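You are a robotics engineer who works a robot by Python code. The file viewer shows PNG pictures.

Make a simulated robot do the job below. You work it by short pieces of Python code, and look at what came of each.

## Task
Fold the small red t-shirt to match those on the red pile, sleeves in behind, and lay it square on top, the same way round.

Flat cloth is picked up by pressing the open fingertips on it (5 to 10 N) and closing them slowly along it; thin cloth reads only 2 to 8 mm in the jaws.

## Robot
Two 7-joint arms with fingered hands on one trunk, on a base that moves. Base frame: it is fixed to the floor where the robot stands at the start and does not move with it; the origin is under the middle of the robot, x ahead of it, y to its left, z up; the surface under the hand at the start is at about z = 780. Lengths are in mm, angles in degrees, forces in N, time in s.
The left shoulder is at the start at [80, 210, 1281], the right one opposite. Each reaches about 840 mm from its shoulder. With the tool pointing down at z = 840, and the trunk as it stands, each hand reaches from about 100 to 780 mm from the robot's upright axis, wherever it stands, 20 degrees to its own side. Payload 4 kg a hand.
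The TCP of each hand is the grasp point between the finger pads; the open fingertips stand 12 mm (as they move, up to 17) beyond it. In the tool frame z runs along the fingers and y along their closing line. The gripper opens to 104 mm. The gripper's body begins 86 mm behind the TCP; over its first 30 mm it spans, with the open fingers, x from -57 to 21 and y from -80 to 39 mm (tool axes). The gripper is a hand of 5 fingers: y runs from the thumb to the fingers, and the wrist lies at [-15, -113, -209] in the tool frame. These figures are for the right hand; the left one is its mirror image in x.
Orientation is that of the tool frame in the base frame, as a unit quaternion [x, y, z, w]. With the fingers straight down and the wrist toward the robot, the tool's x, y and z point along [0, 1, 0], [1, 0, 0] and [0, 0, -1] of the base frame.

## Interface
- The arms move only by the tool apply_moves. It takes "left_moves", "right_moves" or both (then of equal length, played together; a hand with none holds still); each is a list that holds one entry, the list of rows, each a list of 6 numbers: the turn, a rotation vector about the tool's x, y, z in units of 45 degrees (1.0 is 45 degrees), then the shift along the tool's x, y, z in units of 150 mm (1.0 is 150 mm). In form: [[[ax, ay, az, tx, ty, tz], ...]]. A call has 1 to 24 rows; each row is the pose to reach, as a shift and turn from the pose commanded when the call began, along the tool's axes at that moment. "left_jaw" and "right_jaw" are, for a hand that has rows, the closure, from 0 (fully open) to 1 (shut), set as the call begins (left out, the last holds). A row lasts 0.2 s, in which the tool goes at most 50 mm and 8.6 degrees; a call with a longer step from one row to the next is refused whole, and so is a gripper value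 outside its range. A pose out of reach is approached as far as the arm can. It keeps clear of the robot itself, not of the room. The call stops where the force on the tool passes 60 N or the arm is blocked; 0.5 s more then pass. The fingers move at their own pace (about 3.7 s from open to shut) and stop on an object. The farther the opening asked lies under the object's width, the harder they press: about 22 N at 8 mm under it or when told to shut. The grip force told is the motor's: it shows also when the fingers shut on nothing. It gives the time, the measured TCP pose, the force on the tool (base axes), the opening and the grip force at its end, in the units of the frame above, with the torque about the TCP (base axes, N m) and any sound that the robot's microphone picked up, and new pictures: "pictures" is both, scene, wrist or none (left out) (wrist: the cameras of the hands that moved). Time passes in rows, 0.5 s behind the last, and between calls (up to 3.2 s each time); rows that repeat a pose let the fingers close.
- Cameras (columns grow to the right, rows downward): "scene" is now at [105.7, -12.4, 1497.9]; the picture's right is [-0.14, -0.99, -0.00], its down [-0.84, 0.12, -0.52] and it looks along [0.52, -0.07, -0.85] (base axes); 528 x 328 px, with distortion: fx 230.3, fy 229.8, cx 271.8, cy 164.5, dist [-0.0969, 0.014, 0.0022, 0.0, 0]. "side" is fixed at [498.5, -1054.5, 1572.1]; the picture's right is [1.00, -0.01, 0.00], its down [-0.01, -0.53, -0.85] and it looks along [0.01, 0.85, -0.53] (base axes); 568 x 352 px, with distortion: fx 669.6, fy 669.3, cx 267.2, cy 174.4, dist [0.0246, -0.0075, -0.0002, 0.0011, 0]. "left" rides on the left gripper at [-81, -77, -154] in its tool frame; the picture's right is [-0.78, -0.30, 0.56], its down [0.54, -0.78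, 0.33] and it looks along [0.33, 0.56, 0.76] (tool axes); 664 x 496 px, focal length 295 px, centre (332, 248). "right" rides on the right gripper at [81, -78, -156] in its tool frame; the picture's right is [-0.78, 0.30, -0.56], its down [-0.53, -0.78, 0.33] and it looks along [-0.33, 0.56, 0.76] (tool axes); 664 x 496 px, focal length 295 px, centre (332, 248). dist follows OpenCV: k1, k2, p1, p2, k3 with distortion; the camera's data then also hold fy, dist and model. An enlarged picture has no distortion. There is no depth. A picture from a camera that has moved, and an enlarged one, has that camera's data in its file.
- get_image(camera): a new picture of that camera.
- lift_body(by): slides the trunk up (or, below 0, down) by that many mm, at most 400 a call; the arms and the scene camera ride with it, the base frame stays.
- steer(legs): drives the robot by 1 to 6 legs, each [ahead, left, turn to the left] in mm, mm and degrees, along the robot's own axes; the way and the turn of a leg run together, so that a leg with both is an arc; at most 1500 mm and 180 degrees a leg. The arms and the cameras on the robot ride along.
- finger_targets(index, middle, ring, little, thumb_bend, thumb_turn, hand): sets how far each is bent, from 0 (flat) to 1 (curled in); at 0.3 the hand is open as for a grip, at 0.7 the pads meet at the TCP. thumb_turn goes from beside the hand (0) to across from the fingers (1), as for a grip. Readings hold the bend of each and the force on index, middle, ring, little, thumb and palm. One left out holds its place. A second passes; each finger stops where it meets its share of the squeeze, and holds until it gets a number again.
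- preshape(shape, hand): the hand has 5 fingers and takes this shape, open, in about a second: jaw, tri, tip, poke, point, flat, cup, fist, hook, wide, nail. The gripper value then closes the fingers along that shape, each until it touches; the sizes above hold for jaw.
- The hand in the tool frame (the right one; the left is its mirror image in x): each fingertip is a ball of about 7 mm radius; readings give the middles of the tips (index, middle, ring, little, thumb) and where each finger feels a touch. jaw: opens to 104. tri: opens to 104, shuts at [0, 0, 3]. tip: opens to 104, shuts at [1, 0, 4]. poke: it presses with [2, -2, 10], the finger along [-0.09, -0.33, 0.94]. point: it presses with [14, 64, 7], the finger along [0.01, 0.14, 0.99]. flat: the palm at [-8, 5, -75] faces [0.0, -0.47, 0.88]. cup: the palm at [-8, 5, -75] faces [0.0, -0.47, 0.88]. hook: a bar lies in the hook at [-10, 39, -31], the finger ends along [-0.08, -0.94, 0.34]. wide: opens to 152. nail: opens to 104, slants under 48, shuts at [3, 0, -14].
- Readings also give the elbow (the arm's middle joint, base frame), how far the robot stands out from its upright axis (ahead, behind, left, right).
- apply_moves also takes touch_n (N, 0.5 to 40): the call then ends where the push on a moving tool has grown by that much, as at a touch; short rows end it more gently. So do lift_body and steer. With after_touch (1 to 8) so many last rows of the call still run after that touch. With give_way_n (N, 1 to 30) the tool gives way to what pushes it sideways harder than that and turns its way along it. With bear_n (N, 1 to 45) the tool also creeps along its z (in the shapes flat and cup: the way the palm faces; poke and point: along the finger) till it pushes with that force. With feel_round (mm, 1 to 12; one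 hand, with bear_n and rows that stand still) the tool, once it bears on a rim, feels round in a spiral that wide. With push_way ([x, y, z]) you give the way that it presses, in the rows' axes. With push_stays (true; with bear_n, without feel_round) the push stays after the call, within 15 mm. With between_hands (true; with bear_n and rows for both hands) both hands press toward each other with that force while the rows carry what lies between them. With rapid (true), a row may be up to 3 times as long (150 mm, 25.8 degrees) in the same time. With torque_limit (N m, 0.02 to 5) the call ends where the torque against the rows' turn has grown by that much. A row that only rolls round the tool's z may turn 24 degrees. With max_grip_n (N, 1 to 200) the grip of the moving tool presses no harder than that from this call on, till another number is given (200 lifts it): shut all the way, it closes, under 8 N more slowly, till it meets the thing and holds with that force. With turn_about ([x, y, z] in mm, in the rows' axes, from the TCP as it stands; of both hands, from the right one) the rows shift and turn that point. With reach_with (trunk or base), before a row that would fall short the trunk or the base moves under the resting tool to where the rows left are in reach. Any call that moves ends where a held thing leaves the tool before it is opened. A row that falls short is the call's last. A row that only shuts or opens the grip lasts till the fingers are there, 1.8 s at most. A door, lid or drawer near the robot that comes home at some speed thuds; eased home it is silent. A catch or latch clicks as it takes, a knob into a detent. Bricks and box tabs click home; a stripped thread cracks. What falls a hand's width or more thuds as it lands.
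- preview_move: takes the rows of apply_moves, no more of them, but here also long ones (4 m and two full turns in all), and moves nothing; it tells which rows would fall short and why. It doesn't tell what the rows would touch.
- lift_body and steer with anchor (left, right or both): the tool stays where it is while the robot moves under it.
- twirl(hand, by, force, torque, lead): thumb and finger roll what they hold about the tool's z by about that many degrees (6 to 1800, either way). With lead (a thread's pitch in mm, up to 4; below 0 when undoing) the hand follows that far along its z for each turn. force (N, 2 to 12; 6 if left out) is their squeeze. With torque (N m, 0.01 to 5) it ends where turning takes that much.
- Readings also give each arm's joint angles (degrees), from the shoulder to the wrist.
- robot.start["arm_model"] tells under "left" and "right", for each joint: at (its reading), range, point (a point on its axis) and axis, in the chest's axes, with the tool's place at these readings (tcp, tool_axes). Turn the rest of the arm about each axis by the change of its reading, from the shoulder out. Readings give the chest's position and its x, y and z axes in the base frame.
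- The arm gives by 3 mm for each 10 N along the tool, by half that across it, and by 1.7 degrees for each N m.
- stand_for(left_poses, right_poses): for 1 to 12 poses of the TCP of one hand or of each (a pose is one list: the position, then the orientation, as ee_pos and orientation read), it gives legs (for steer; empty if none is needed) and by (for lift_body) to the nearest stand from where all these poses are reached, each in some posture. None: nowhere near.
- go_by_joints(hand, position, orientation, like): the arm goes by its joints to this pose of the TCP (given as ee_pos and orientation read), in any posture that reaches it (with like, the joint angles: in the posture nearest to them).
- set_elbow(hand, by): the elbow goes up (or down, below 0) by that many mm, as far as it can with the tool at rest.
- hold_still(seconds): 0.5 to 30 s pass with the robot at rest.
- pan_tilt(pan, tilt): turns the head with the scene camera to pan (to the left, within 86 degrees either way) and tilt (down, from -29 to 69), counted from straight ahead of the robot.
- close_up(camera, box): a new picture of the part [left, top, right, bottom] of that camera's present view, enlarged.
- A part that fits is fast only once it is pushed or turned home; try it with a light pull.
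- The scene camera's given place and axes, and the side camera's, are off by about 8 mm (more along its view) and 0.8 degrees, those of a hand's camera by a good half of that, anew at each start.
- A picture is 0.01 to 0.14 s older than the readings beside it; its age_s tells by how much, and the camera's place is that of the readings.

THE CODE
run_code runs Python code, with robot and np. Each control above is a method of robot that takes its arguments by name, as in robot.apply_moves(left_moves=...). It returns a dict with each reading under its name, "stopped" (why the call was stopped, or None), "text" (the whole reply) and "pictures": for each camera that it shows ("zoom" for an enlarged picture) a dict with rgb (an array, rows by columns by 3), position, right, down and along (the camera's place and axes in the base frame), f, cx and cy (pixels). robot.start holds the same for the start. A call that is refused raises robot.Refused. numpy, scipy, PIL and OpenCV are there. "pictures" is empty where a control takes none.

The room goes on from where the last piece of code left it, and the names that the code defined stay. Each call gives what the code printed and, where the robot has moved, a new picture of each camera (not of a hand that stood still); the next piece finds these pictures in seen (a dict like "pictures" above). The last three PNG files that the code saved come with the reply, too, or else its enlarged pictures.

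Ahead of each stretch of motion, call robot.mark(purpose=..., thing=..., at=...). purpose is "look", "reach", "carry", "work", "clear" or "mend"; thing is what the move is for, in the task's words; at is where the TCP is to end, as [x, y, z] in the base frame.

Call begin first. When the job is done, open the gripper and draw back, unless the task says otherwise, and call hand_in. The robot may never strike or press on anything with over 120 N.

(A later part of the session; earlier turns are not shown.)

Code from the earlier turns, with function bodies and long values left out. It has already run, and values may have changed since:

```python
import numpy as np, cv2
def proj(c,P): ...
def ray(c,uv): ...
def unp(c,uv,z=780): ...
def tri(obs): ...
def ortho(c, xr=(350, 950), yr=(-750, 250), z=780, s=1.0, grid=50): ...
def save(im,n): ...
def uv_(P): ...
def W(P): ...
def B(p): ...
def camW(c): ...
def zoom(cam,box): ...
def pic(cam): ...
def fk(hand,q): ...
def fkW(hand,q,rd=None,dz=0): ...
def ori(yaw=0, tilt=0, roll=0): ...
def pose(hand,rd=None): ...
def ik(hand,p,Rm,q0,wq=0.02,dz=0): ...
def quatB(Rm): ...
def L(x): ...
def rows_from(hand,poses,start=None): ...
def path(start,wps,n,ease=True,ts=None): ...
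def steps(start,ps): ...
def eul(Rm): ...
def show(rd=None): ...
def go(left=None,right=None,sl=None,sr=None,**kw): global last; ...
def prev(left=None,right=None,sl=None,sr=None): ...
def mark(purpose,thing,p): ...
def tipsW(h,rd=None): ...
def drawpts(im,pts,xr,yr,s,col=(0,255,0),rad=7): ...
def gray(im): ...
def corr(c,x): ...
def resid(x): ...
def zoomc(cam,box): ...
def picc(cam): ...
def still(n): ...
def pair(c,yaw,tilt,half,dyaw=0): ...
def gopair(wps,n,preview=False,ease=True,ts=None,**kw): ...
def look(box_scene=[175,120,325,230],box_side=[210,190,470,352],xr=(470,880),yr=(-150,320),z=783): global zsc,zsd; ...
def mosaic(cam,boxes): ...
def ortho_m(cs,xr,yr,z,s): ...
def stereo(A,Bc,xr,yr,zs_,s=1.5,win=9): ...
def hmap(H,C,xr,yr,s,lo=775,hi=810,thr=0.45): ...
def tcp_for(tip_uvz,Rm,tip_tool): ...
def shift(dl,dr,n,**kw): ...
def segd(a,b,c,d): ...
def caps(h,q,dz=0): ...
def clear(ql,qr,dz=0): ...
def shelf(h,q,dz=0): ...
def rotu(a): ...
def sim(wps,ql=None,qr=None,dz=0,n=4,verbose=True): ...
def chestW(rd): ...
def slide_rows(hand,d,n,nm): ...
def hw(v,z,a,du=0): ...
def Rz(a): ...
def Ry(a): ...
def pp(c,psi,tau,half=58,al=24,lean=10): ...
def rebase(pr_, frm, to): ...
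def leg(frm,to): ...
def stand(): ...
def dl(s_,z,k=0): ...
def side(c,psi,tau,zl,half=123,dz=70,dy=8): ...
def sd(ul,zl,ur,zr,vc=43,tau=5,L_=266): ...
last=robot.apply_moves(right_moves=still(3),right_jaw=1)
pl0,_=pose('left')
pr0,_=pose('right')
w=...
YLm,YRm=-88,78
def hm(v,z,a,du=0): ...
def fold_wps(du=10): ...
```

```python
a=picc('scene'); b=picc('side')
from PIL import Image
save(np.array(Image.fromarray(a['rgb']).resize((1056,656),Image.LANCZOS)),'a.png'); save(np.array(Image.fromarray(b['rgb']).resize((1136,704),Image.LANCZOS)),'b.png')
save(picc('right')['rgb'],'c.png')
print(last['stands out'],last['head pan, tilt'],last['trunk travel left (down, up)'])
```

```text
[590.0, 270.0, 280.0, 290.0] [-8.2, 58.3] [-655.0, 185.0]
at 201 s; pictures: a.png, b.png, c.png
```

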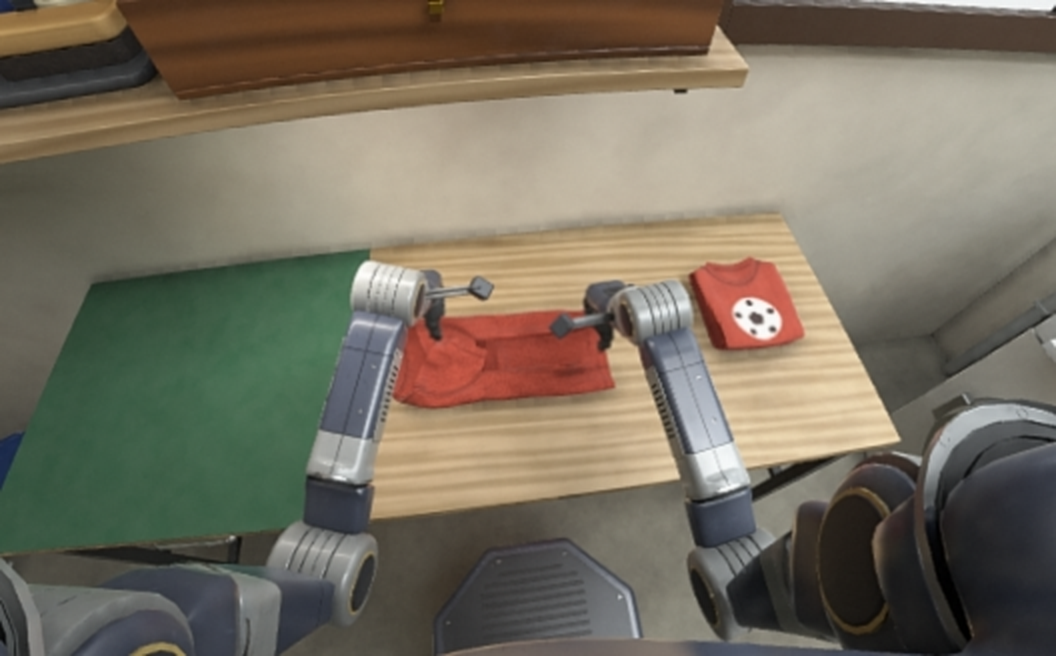

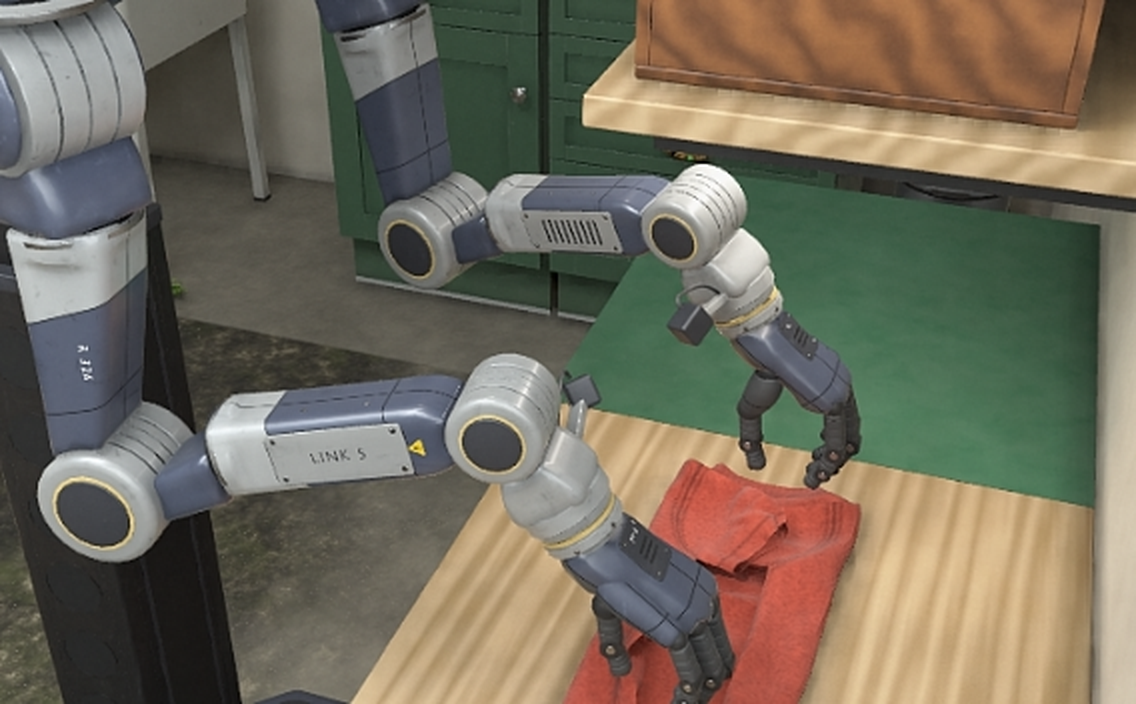

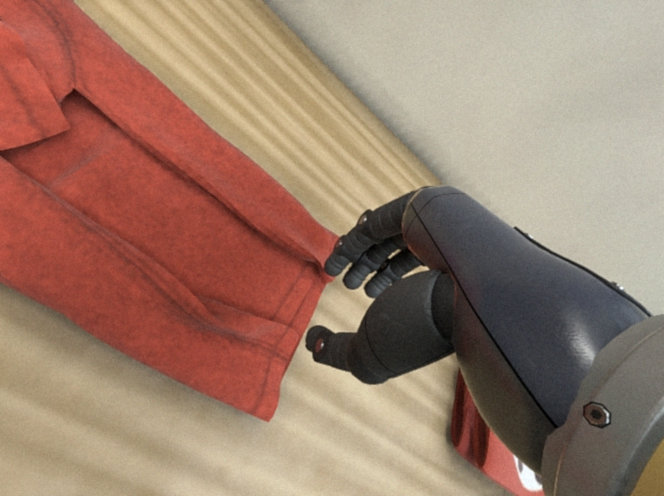

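```python
c=picc('right')
save(ortho(c,(580,820),(-180,60),z=786,s=3),'a.png')
c=picc('left'); save(c['rgb'],'b.png')
OV=(248,140,0)
OV=None
```

```text
at 201 s; pictures: a.png, b.png
```

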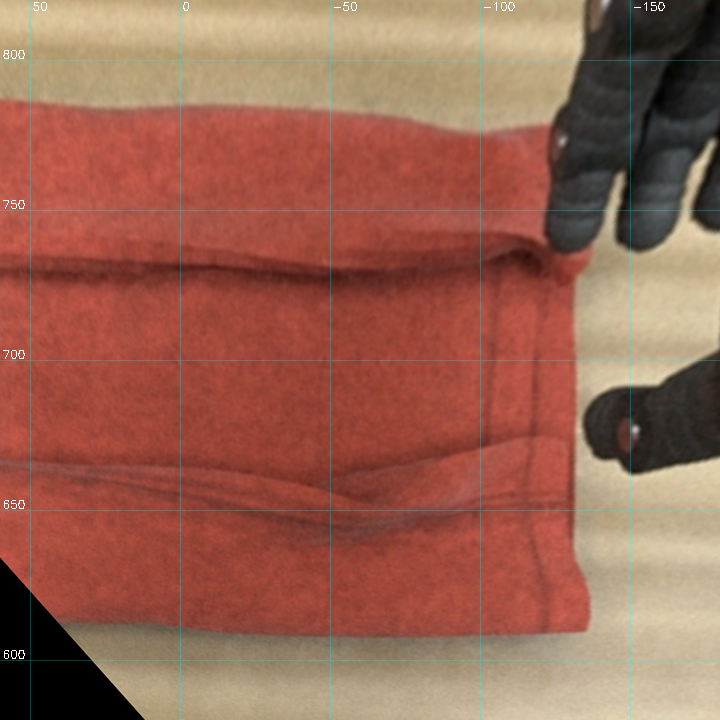

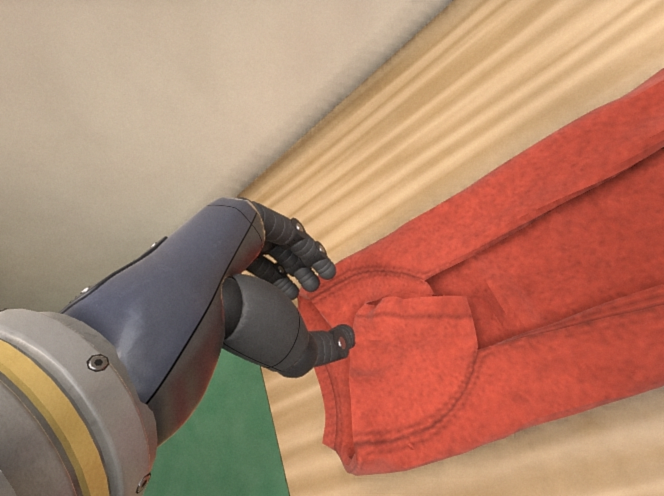

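```python
mark('reach','hem of the small red t-shirt',hm(-120,797,-9)[0][0])
last=robot.steer(legs=[leg(stand(),(248,140,0))]); show(); print(stand())
pl,pr=pose('left'),pose('right')
mid=(((660,40,885),ori(-55)),((748,-105,870),ori(55)))
wps=[mid,hm(-120,835,-9)]
sim(wps,n=5)
gopair(wps,16,preview=True)
```

```text
t 202.7 stopped None
left [776.7 239.2 872.5] yaw,tilt,roll [-0.4 -4.  -0. ] F [ 0.  -0.1  0.1] gap 32.8 grip 0.0 ff [0.0, 0.1, 0.0, 0.0, 0.1, 0.0] q [-7.0, 19.0, -11.0, 87.0, -6.0, -74.0, 18.0] elbow [407. 345. 990.]
right [729.5 -19.7 858. ] yaw,tilt,roll [ 3.4 -2.  -0.1] F [-1.4 -2.2 -0.6] gap 32.8 grip 0.1 ff [0.1, 0.0, 0.0, 0.1, 0.0, 0.1] q [20.0, 6.0, -28.0, 99.0, -0.0, -69.0, 5.0] elbow [339. -83. 980.]
(np.float64(249.69209437864257), np.float64(143.40665258211368), 0.10000000000000142)
L [-18  18 -24  90  15 -70 -12] 0 R [ 36  25 -22  78  43 -87 -67] 0 clear (58, 'cam', 'cam') shelf 160 175
L [-40  46 -28  43  35 -61 -34] 0 R [ 36  37 -20  50  58 -94 -98] 0 clear (35, 'hand', 'hand') shelf 195 224
(np.float64(29.9), np.float64(6.8)) (np.float64(10.3), np.float64(5.8))
every row is in reach
left fingertips at the last pose, as now bent (base frame): [[533.0, -356.0, 827.0], [550.0, -361.0, 827.0], [565.0, -368.0, 831.0], [578.0, -376.0, 843.0], [554.0, -312.0, 835.0]]
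right fingertips at the last pose, as now bent (base frame): [[666.0, -360.0, 836.0], [681.0, -369.0, 836.0], [694.0, -378.0, 839.0], [708.0, -387.0, 850.0], [645.0, -404.0, 829.0]]
at 203 s; pictures: scene, right, left, side
```

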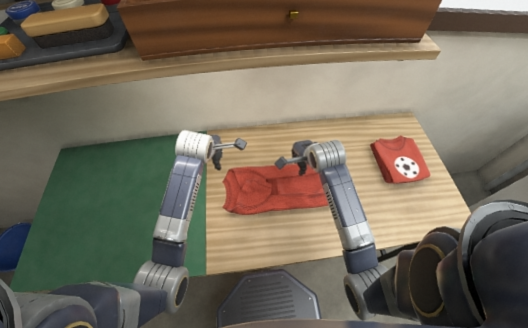

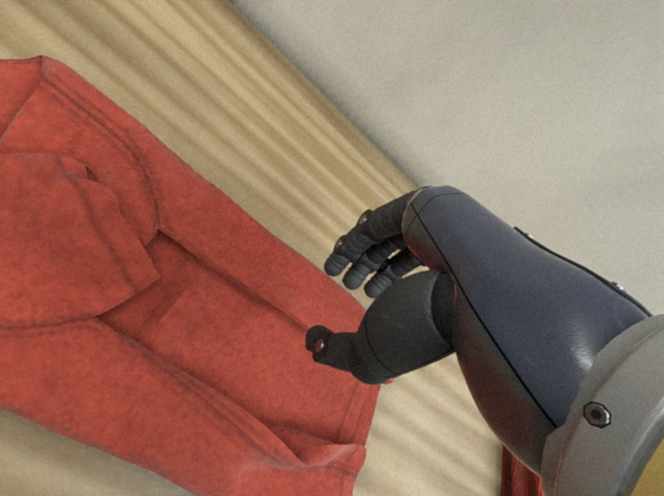

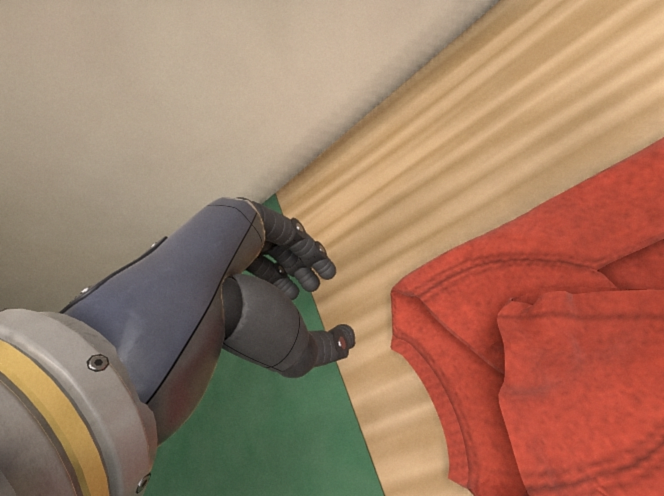

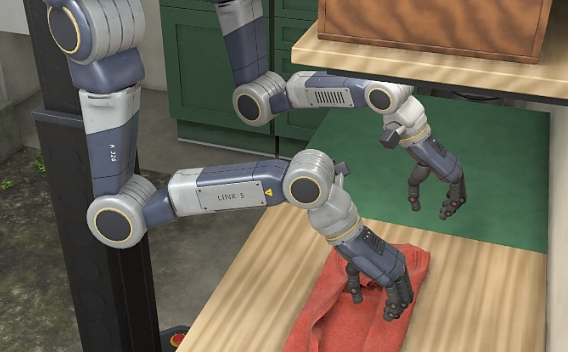

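```python
mark('reach','hem corners of the small red t-shirt',hm(-120,797,-9)[0][0])
wps=[mid,hm(-120,822,-9)]
gopair(wps,16,left_jaw=0.70,right_jaw=0.70)
print(np.round(tipsW('left')));print(np.round(tipsW('right')))
save(ortho(picc('left'),(580,820),(-180,60),z=786,s=3),'a.png')
save(ortho(picc('right'),(580,820),(-180,60),z=786,s=3),'b.png')
save(ortho(zoomc('scene',[200,130,360,250]),(540,860),(-180,300),z=786,s=2),'c.png')
```

```text
(np.float64(30.4), np.float64(6.8)) (np.float64(10.9), np.float64(5.8))
t 206.4 stopped None
left [ 630.3 -118.8  821.6] yaw,tilt,roll [-88.   -8.1   0.4] F [-0.1 -0.3  1.6] gap 31.3 grip 0.0 ff [0.1, 0.0, 0.0, 0.0, 0.0, 0.0] q [-40.0, 46.0, -29.0, 42.0, 36.0, -59.0, -34.0] elbow [ 490.  227. 1059.]
right [ 752.  -122.2  823.3] yaw,tilt,roll [77.9 10.   2.1] F [-0.6 -1.4  0.2] gap 31.1 grip 0.0 ff [0.0, 0.1, 0.0, 0.0, 0.0, 0.1] q [35.0, 36.0, -20.0, 48.0, 58.0, -93.0, -99.0] elbow [ 458. -168. 1027.]
[[ 626. -141.  814.]
 [ 642. -141.  814.]
 [ 659. -140.  819.]
 [ 674. -143.  830.]
 [ 630.  -94.  822.]]
[[ 751.  -98.  824.]
 [ 768. -101.  823.]
 [ 783. -106.  825.]
 [ 799. -109.  838.]
 [ 747. -146.  816.]]
at 206 s; pictures: scene, right, left, side, a.png, b.png, c.png
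```

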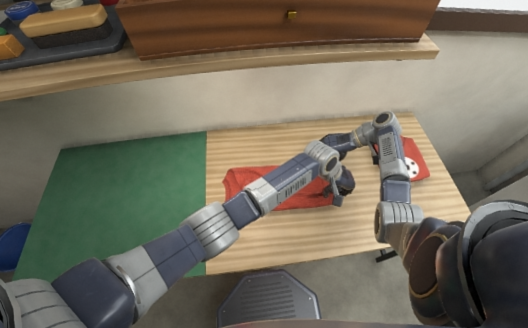

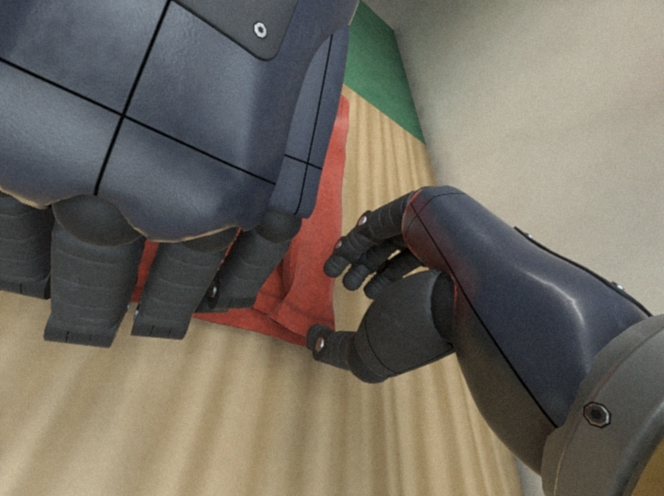

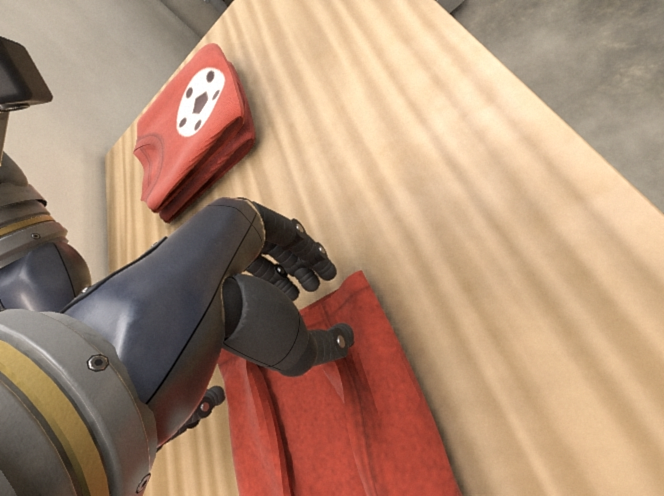

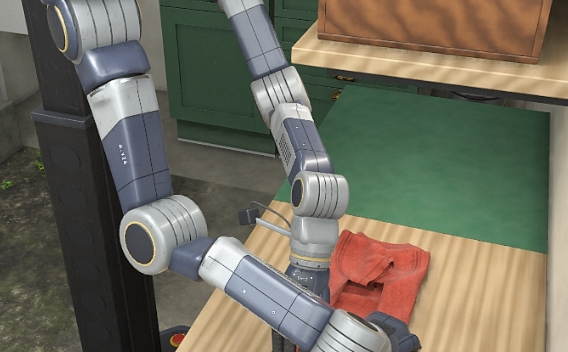

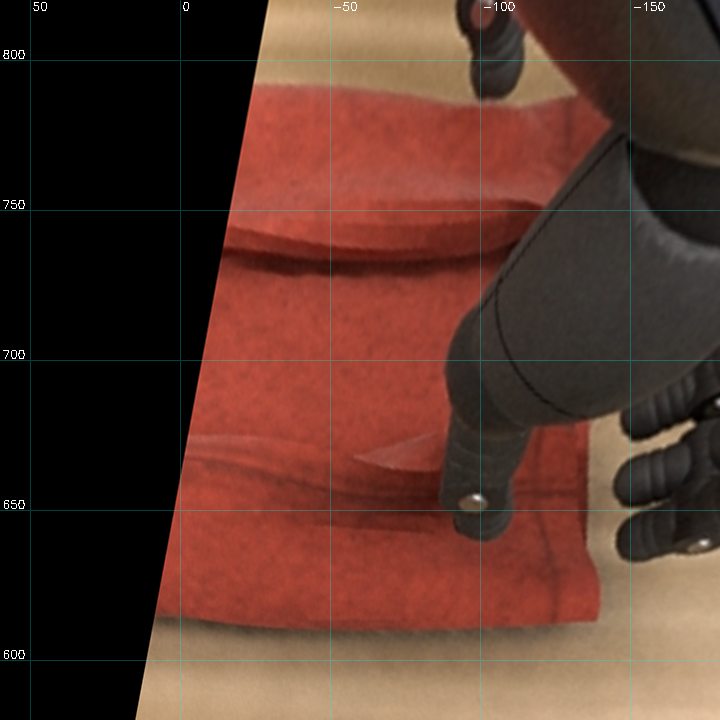

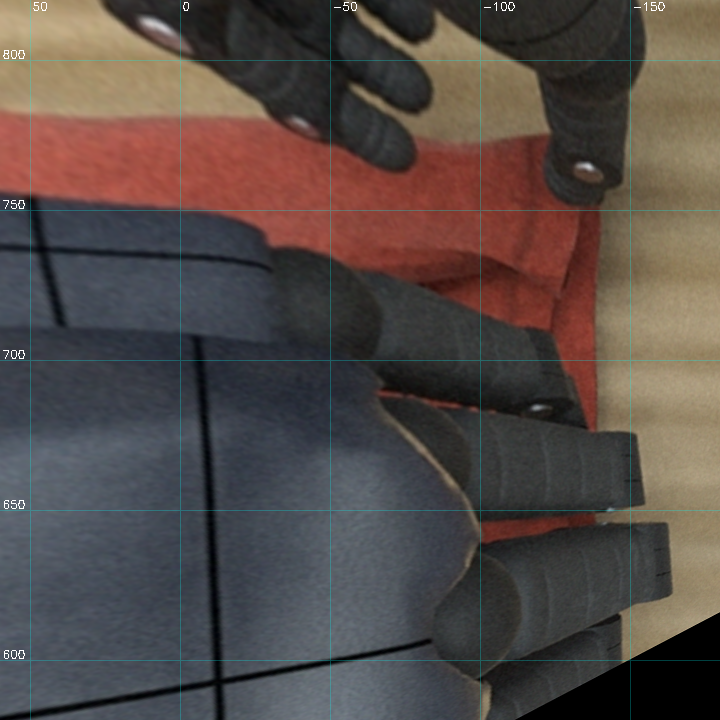

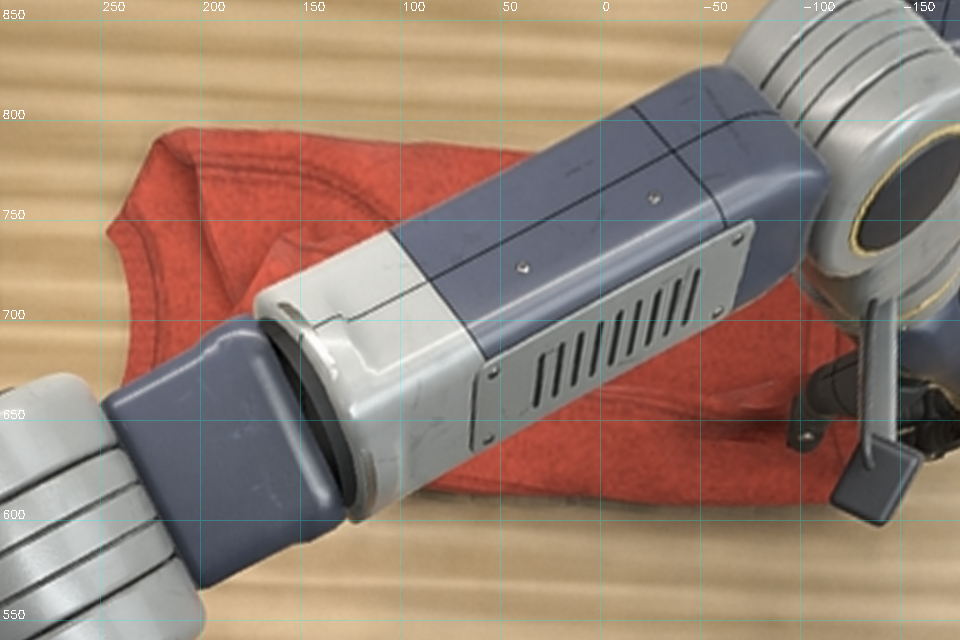

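```python
mark('reach','hem corners of the small red t-shirt',(631,-126,796))
L,Rr=hm(-120,797,-9)
gopair([(((631,-126,796),L[1]),((750,-126,796),Rr[1]))],4)
last=robot.apply_moves(left_moves=still(5),right_moves=still(5),bear_n=7); show()
print(np.round(tipsW('left')));print(np.round(tipsW('right')))
save(zoomc('left',[200,180,440,420])['rgb'],'a.png'); save(zoomc('right',[200,180,440,420])['rgb'],'b.png')
```

```text
(np.float64(7.9), np.float64(0.0)) (np.float64(8.2), np.float64(0.1))
t 207.8 stopped None
left [ 631.  -126.8  796.3] yaw,tilt,roll [-88.   -8.1   0.4] F [-0.3  0.2  2.8] gap 31.3 grip 0.1 ff [0.0, 0.0, 0.0, 0.0, 0.1, 0.1] q [-43.0, 48.0, -28.0, 33.0, 38.0, -53.0, -37.0] elbow [ 489.  214. 1065.]
right [ 750.2 -127.   796.5] yaw,tilt,roll [78.4  9.5  2.2] F [-2.1 -1.7  2.1] gap 31.1 grip 0.1 ff [0.1, 0.0, 0.0, 0.1, 2.0, 0.0] q [35.0, 37.0, -20.0, 42.0, 57.0, -90.0, -104.0] elbow [ 462. -169. 1029.]
t 209.3 stopped None
left [ 631.3 -127.3  795.7] yaw,tilt,roll [-87.9  -7.7   0.3] F [-1.6 -0.8  7. ] gap 30.1 grip 0.2 ff [4.7, 0.1, 0.0, 0.0, 0.0, 0.1] q [-43.0, 48.0, -28.0, 32.0, 38.0, -53.0, -38.0] elbow [ 489.  214. 1066.]
right [ 750.3 -127.2  796. ] yaw,tilt,roll [78.3  9.3  2.1] F [-2.5 -2.8  5.6] gap 31.9 grip 0.0 ff [0.0, 0.0, 0.0, 0.0, 5.3, 0.0] q [35.0, 37.0, -20.0, 42.0, 57.0, -90.0, -104.0] elbow [ 462. -170. 1030.]
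[[ 626. -148.  788.]
 [ 643. -150.  788.]
 [ 660. -149.  793.]
 [ 675. -152.  804.]
 [ 630. -105.  795.]]
[[ 749. -103.  796.]
 [ 766. -106.  795.]
 [ 781. -110.  797.]
 [ 797. -114.  810.]
 [ 746. -149.  789.]]
at 209 s; pictures: scene, right, left, side, a.png, b.png
```

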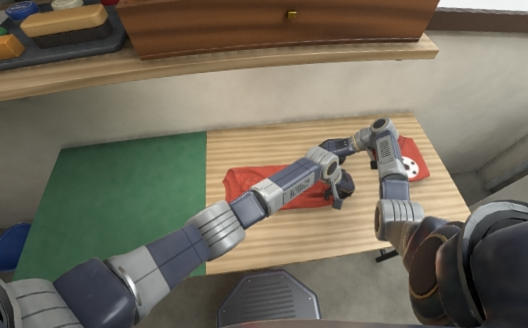

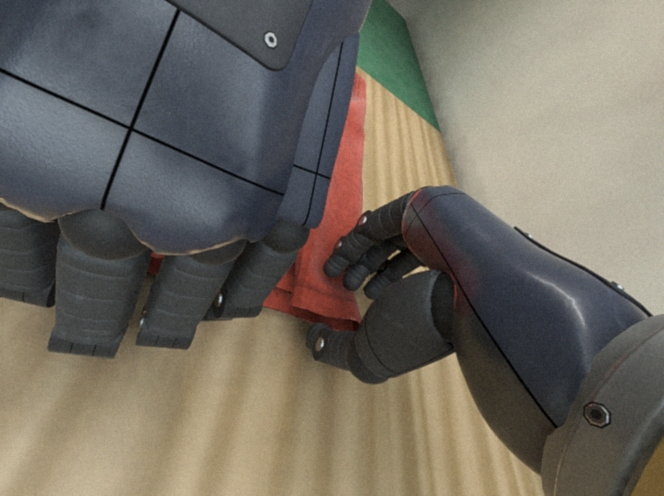

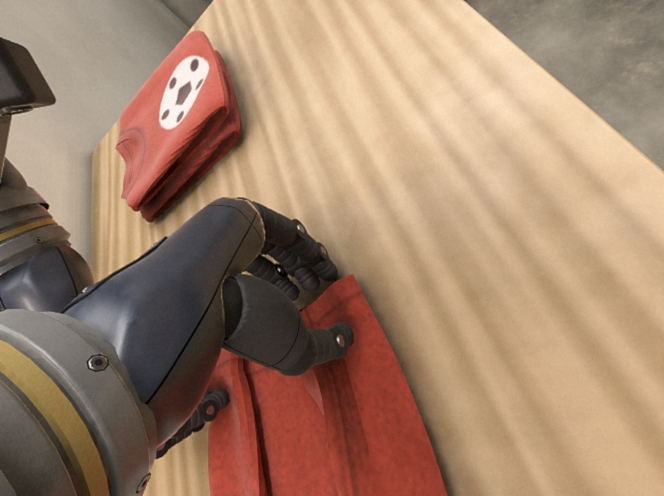

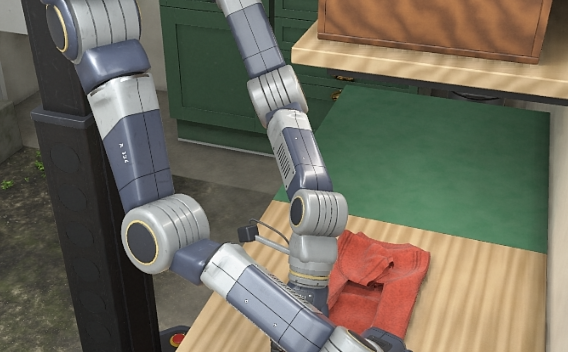

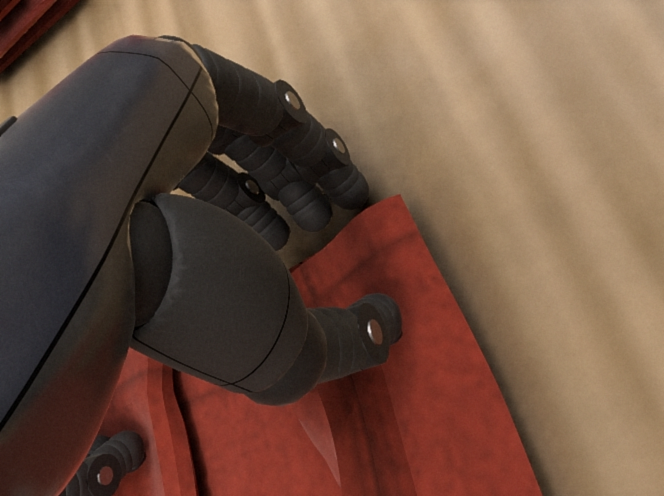

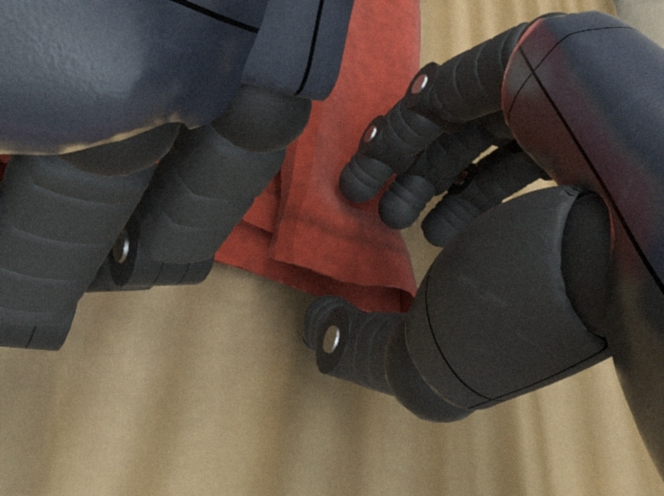

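```python
mark('work','hem corners of the small red t-shirt',(631,-116,796))
last=robot.apply_moves(left_moves=slide_rows('left',(0,11,0),10,6),right_moves=slide_rows('right',(0,11,0),10,6),bear_n=7,left_jaw=1,right_jaw=1); show()
print(np.round(tipsW('left')));print(np.round(tipsW('right')))
print(last['left_fingertips'],last['right_fingertips'])
save(zoomc('left',[220,200,420,400])['rgb'],'a.png'); save(zoomc('right',[220,200,420,400])['rgb'],'b.png')
```

```text
Traceback (most recent call last):
  File "code99", line 1, in <module>
    mark('work','hem corners of the small red t-shirt',(631,-116,796))
    ~~~~^^^^^^^^^^^^^^^^^^^^^^^^^^^^^^^^^^^^^^^^^^^^^^^^^^^^^^^^^^^^^^
  File "code10", line 45, in mark
    def mark(purpose,thing,p): robot.mark(purpose=purpose,thing=thing,at=L(B(p)))
                                                                         ~^^^^^^
TypeError: 'tuple' object is not callable
at 209 s; pictures: none, as the robot has not moved
```

```python
L=lambda x:[float(t) for t in np.ravel(x)]
mark('work','hem corners of the small red t-shirt',(631,-116,796))
last=robot.apply_moves(left_moves=slide_rows('left',(0,11,0),10,6),right_moves=slide_rows('right',(0,11,0),10,6),bear_n=7,left_jaw=1,right_jaw=1); show()
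print(np.round(tipsW('left')));print(np.round(tipsW('right')))
print(last['left_fingertips'],last['right_fingertips'])
save(zoomc('left',[220,200,420,400])['rgb'],'a.png'); save(zoomc('right',[220,200,420,400])['rgb'],'b.png')
```

```text
t 211.5 stopped None
left [ 631.5 -116.1  794. ] yaw,tilt,roll [-87.8  -7.9   0.6] F [ 0.2 -3.3  5.7] gap 0.0 grip 22.3 ff [0.0, 0.0, 0.0, 0.0, 0.0, 0.1] q [-41.0, 46.0, -29.0, 36.0, 37.0, -54.0, -37.0] elbow [ 487.  224. 1058.]
right [ 751.4 -115.9  795.1] yaw,tilt,roll [78.4  9.6  1.9] F [-2.8 -3.   6.5] gap 0.0 grip 21.5 ff [0.0, 0.1, 0.0, 0.0, 0.0, 0.0] q [34.0, 36.0, -20.0, 43.0, 57.0, -89.0, -103.0] elbow [ 460. -164. 1027.]
[[ 623. -119.  789.]
 [ 641. -118.  789.]
 [ 659. -115.  795.]
 [ 675. -118.  806.]
 [ 631. -107.  791.]]
[[ 746. -111.  792.]
 [ 762. -116.  792.]
 [ 778. -121.  793.]
 [ 794. -125.  806.]
 [ 749. -125.  789.]]
[[-8.7, 3.2, 4.6], [9.7, 2.8, 4.5], [27.8, 0.0, -0.6], [43.0, 2.1, -12.0], [-0.1, -8.4, 4.5]] [[6.0, 3.4, 4.0], [-10.2, 1.8, 3.4], [-27.0, -0.2, 0.8], [-43.2, 2.1, -12.1], [0.0, -10.1, 4.7]]
at 212 s; pictures: scene, right, left, side, a.png, b.png
```

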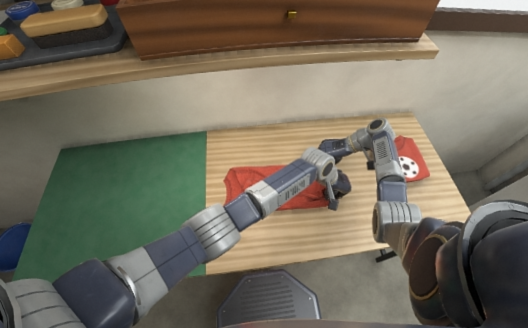

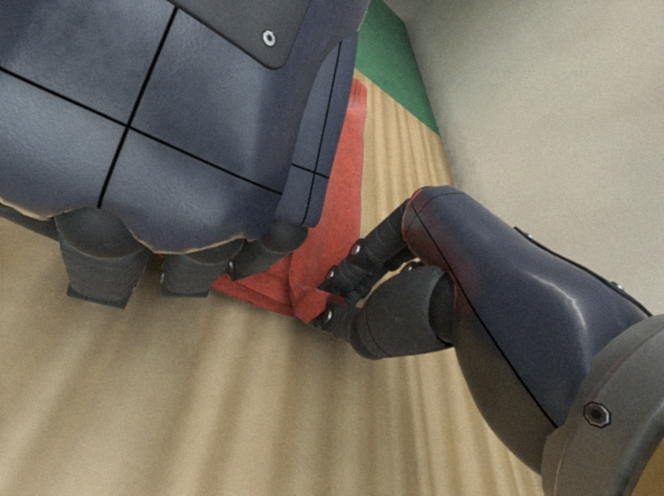

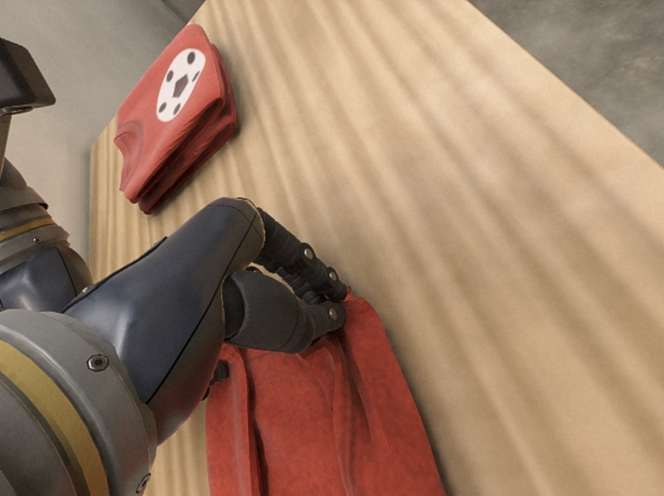

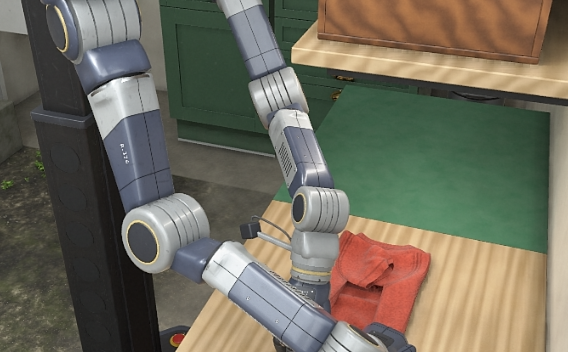

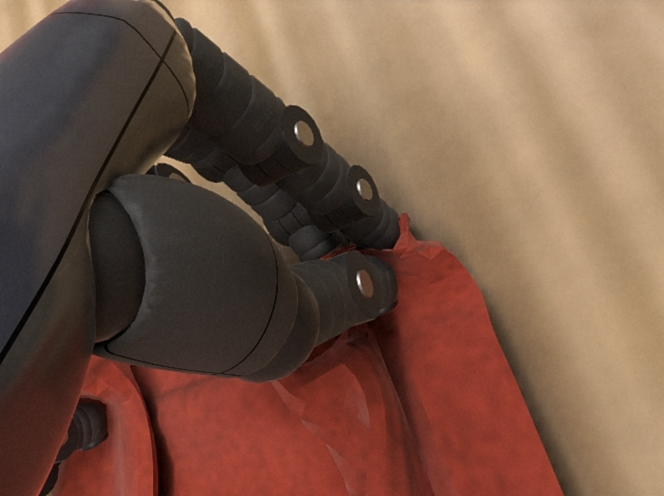

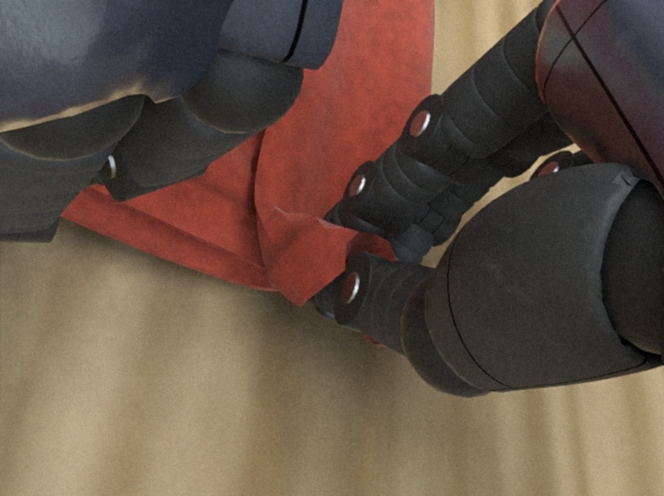

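```python
mark('work','hem of the small red t-shirt, half fold',(631,-60,890))
def hm2(v,z,a,du=0):
    l_,r_=hm(v,z,a,du); return ((np.array([631.5+du,v,z]),l_[1]),(np.array([751+du,v,z+1]),r_[1]))
gopair([hm2(-108,825,-5),hm2(-88,862,4,1),hm2(-58,892,11,2)],8)
save(zoomc('side',[230,180,460,352])['rgb'],'a.png'); save(zoomc('scene',[200,130,380,250])['rgb'],'b.png')
```

```text
(np.float64(17.3), np.float64(3.9)) (np.float64(17.2), np.float64(3.9))
t 213.8 stopped None
left [634.4 -55.7 889.5] yaw,tilt,roll [-88.1  12.   -1. ] F [ 1.5 -1.6  1.5] gap 0.0 grip 22.0 ff [0.1, 0.0, 0.0, 0.0, 0.1, 0.0] q [-23.0, 27.0, -23.0, 74.0, 46.0, -64.0, -48.0] elbow [ 442.  312. 1004.]
right [751.8 -57.1 890.2] yaw,tilt,roll [78.3 -9.8 -1.9] F [-0.  -2.8 -3.5] gap 0.0 grip 21.9 ff [0.1, 0.0, 0.0, 0.1, 0.1, 0.0] q [27.0, 33.0, -27.0, 76.0, 41.0, -96.0, -73.0] elbow [ 457. -143. 1018.]
at 214 s; pictures: scene, right, left, side, a.png, b.png
```

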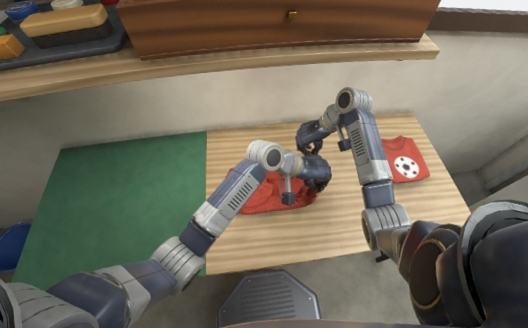

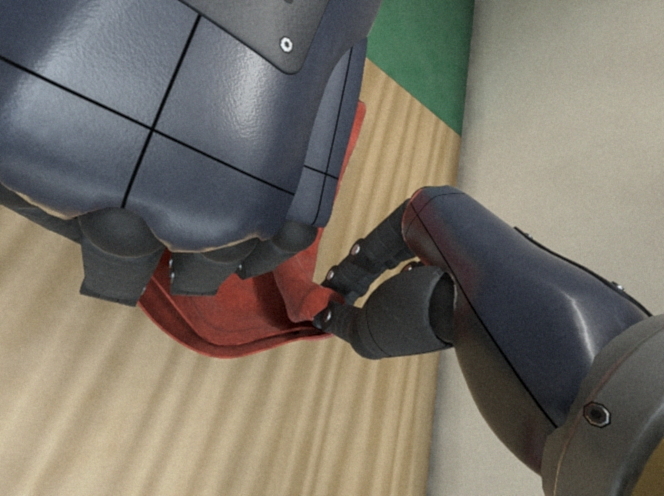

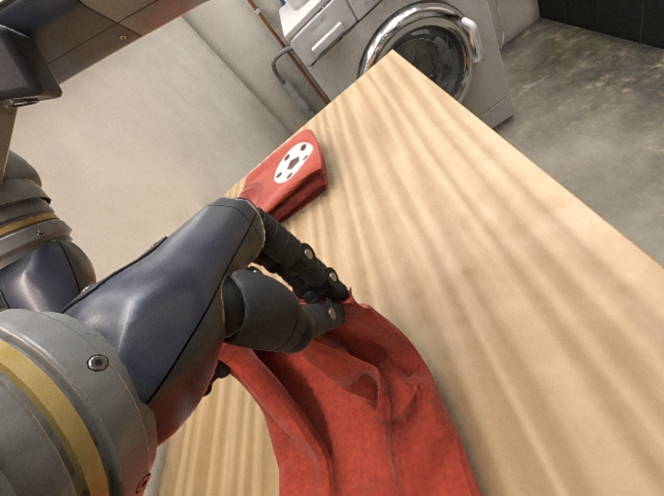

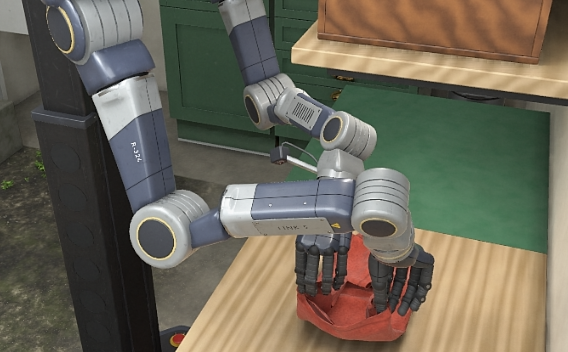

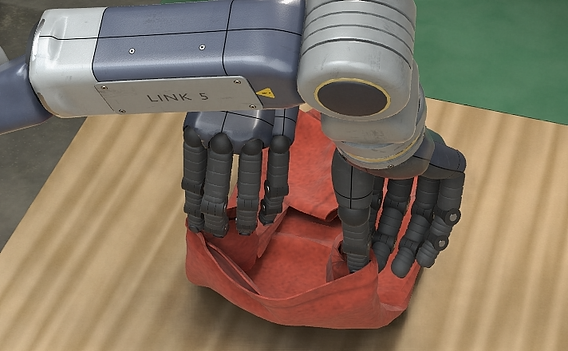

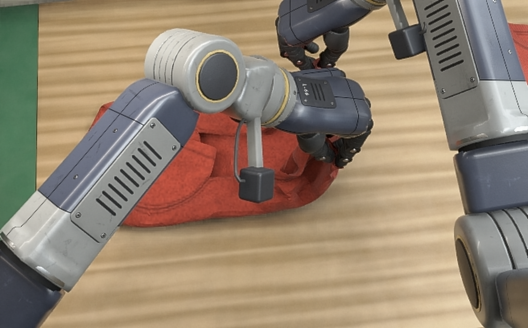

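```python
save(zoomc('side',[285,255,425,352])['rgb'],'a.png'); save(zoomc('right',[120,200,400,410])['rgb'],'b.png'); save(zoomc('left',[200,250,500,480])['rgb'],'c.png')
print(np.round(tipsW('left')));print(np.round(tipsW('right')))
print(last['left_fingertips'],last['right_fingertips'])
```

```text
[[626. -60. 886.]
 [644. -59. 886.]
 [662. -55. 890.]
 [678. -54. 901.]
 [634. -48. 886.]]
[[748. -54. 886.]
 [761. -57. 885.]
 [778. -63. 890.]
 [795. -62. 903.]
 [750. -66. 889.]]
[[-8.7, 3.2, 4.6], [9.7, 2.8, 4.5], [27.8, 0.0, -0.6], [43.0, 2.1, -12.0], [-0.1, -8.3, 2.2]] [[4.5, 2.9, 4.1], [-8.6, 2.6, 4.9], [-27.0, -0.2, 0.8], [-43.2, 2.1, -12.1], [0.1, -8.9, 2.7]]
at 214 s; pictures: a.png, b.png, c.png
```

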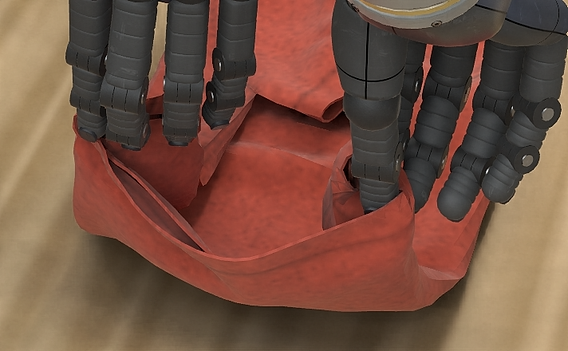

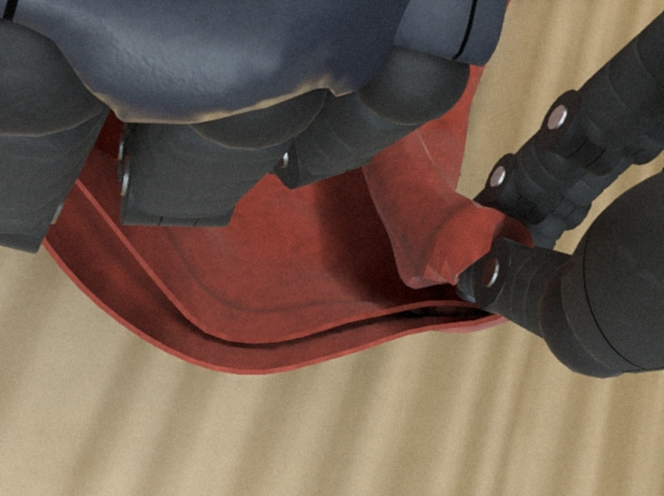

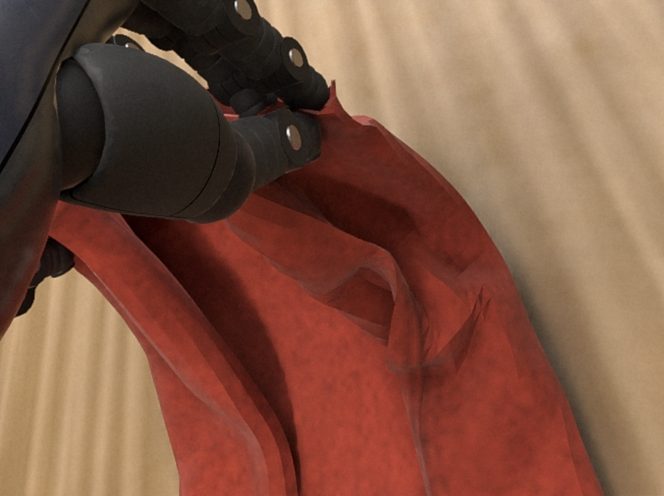

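```python
mark('work','hem of the small red t-shirt, half fold',(638,150,893))
def hm3(v,z,a,du=0,sp=0):
    l_,r_=hm(v,z,a,du); return ((np.array([631.5+du-sp,v,z]),l_[1]),(np.array([751+du+sp,v,z+1]),r_[1]))
wps=[hm3(-12,922,19,3,2),hm3(50,936,27,5,3),hm3(110,920,33,6,3),hm3(150,893,37,7,3)]
gopair(wps,12)
save(zoomc('side',[260,180,460,330])['rgb'],'a.png'); save(zoomc('scene',[200,130,380,250])['rgb'],'b.png')
```

```text
(np.float64(23.9), np.float64(3.0)) (np.float64(24.1), np.float64(3.0))
t 216.9 stopped None
left [634.8 150.1 893.2] yaw,tilt,roll [-88.5  38.   -1. ] F [ 1.3 -0.5  1.6] gap 0.0 grip 22.0 ff [0.1, 0.1, 0.0, 0.0, 0.0, 0.0] q [7.0, 7.0, -4.0, 81.0, 75.0, -91.0, -91.0] elbow [343. 354. 980.]
right [761.  150.9 893.6] yaw,tilt,roll [ 80.1 -35.6  -6.8] F [-1.4 -3.4  1.6] gap 0.0 grip 22.4 ff [0.0, 0.1, 0.0, 0.1, 0.0, 0.1] q [-13.0, 50.0, -39.0, 56.0, 24.0, -92.0, -36.0] elbow [ 547.  -32. 1076.]
at 217 s; pictures: scene, right, left, side, a.png, b.png
```

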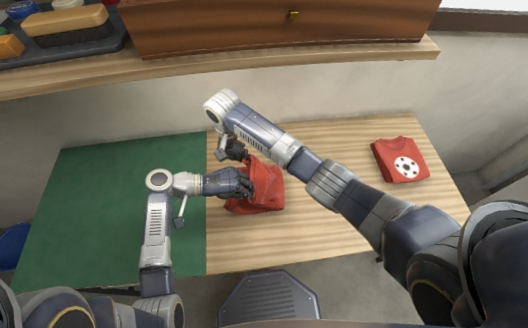

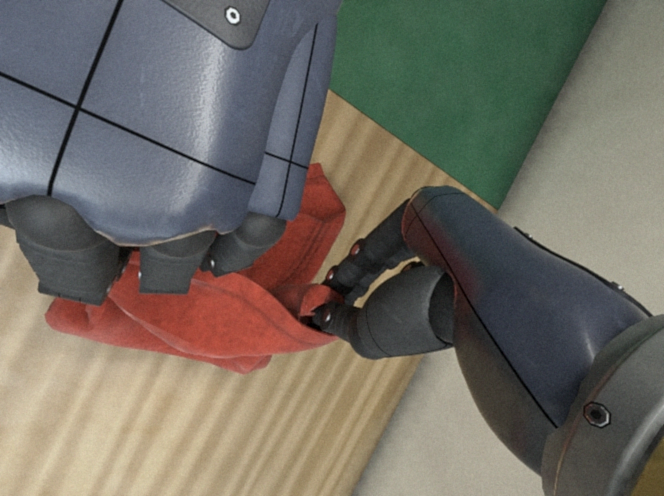

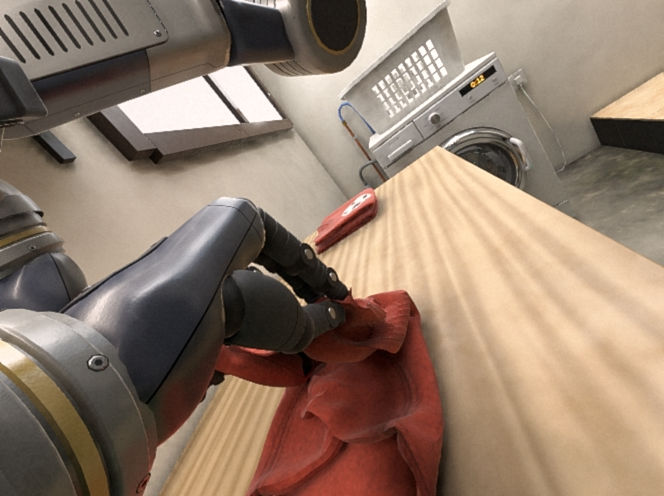

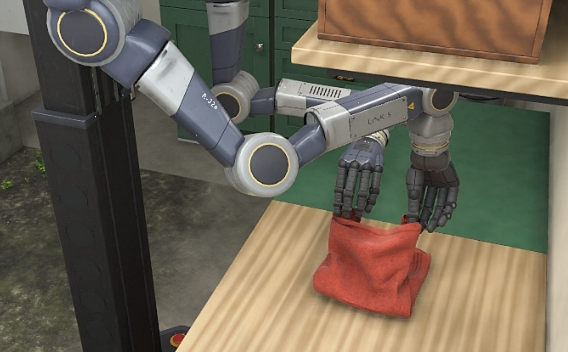

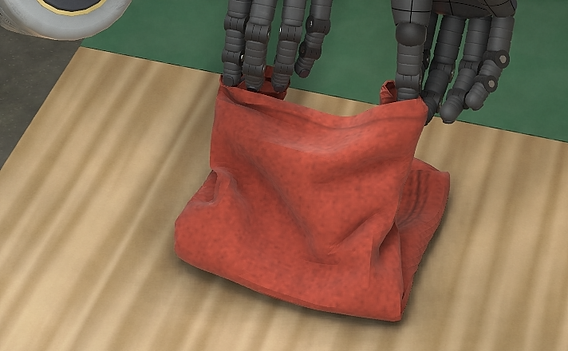

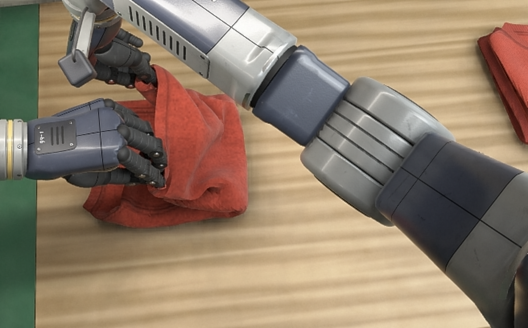

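```python
look([200,130,340,250],[270,200,460,340],(560,860),(-60,300),790)
```

```text
at 217 s; pictures: a.png, b.png, c.png
```

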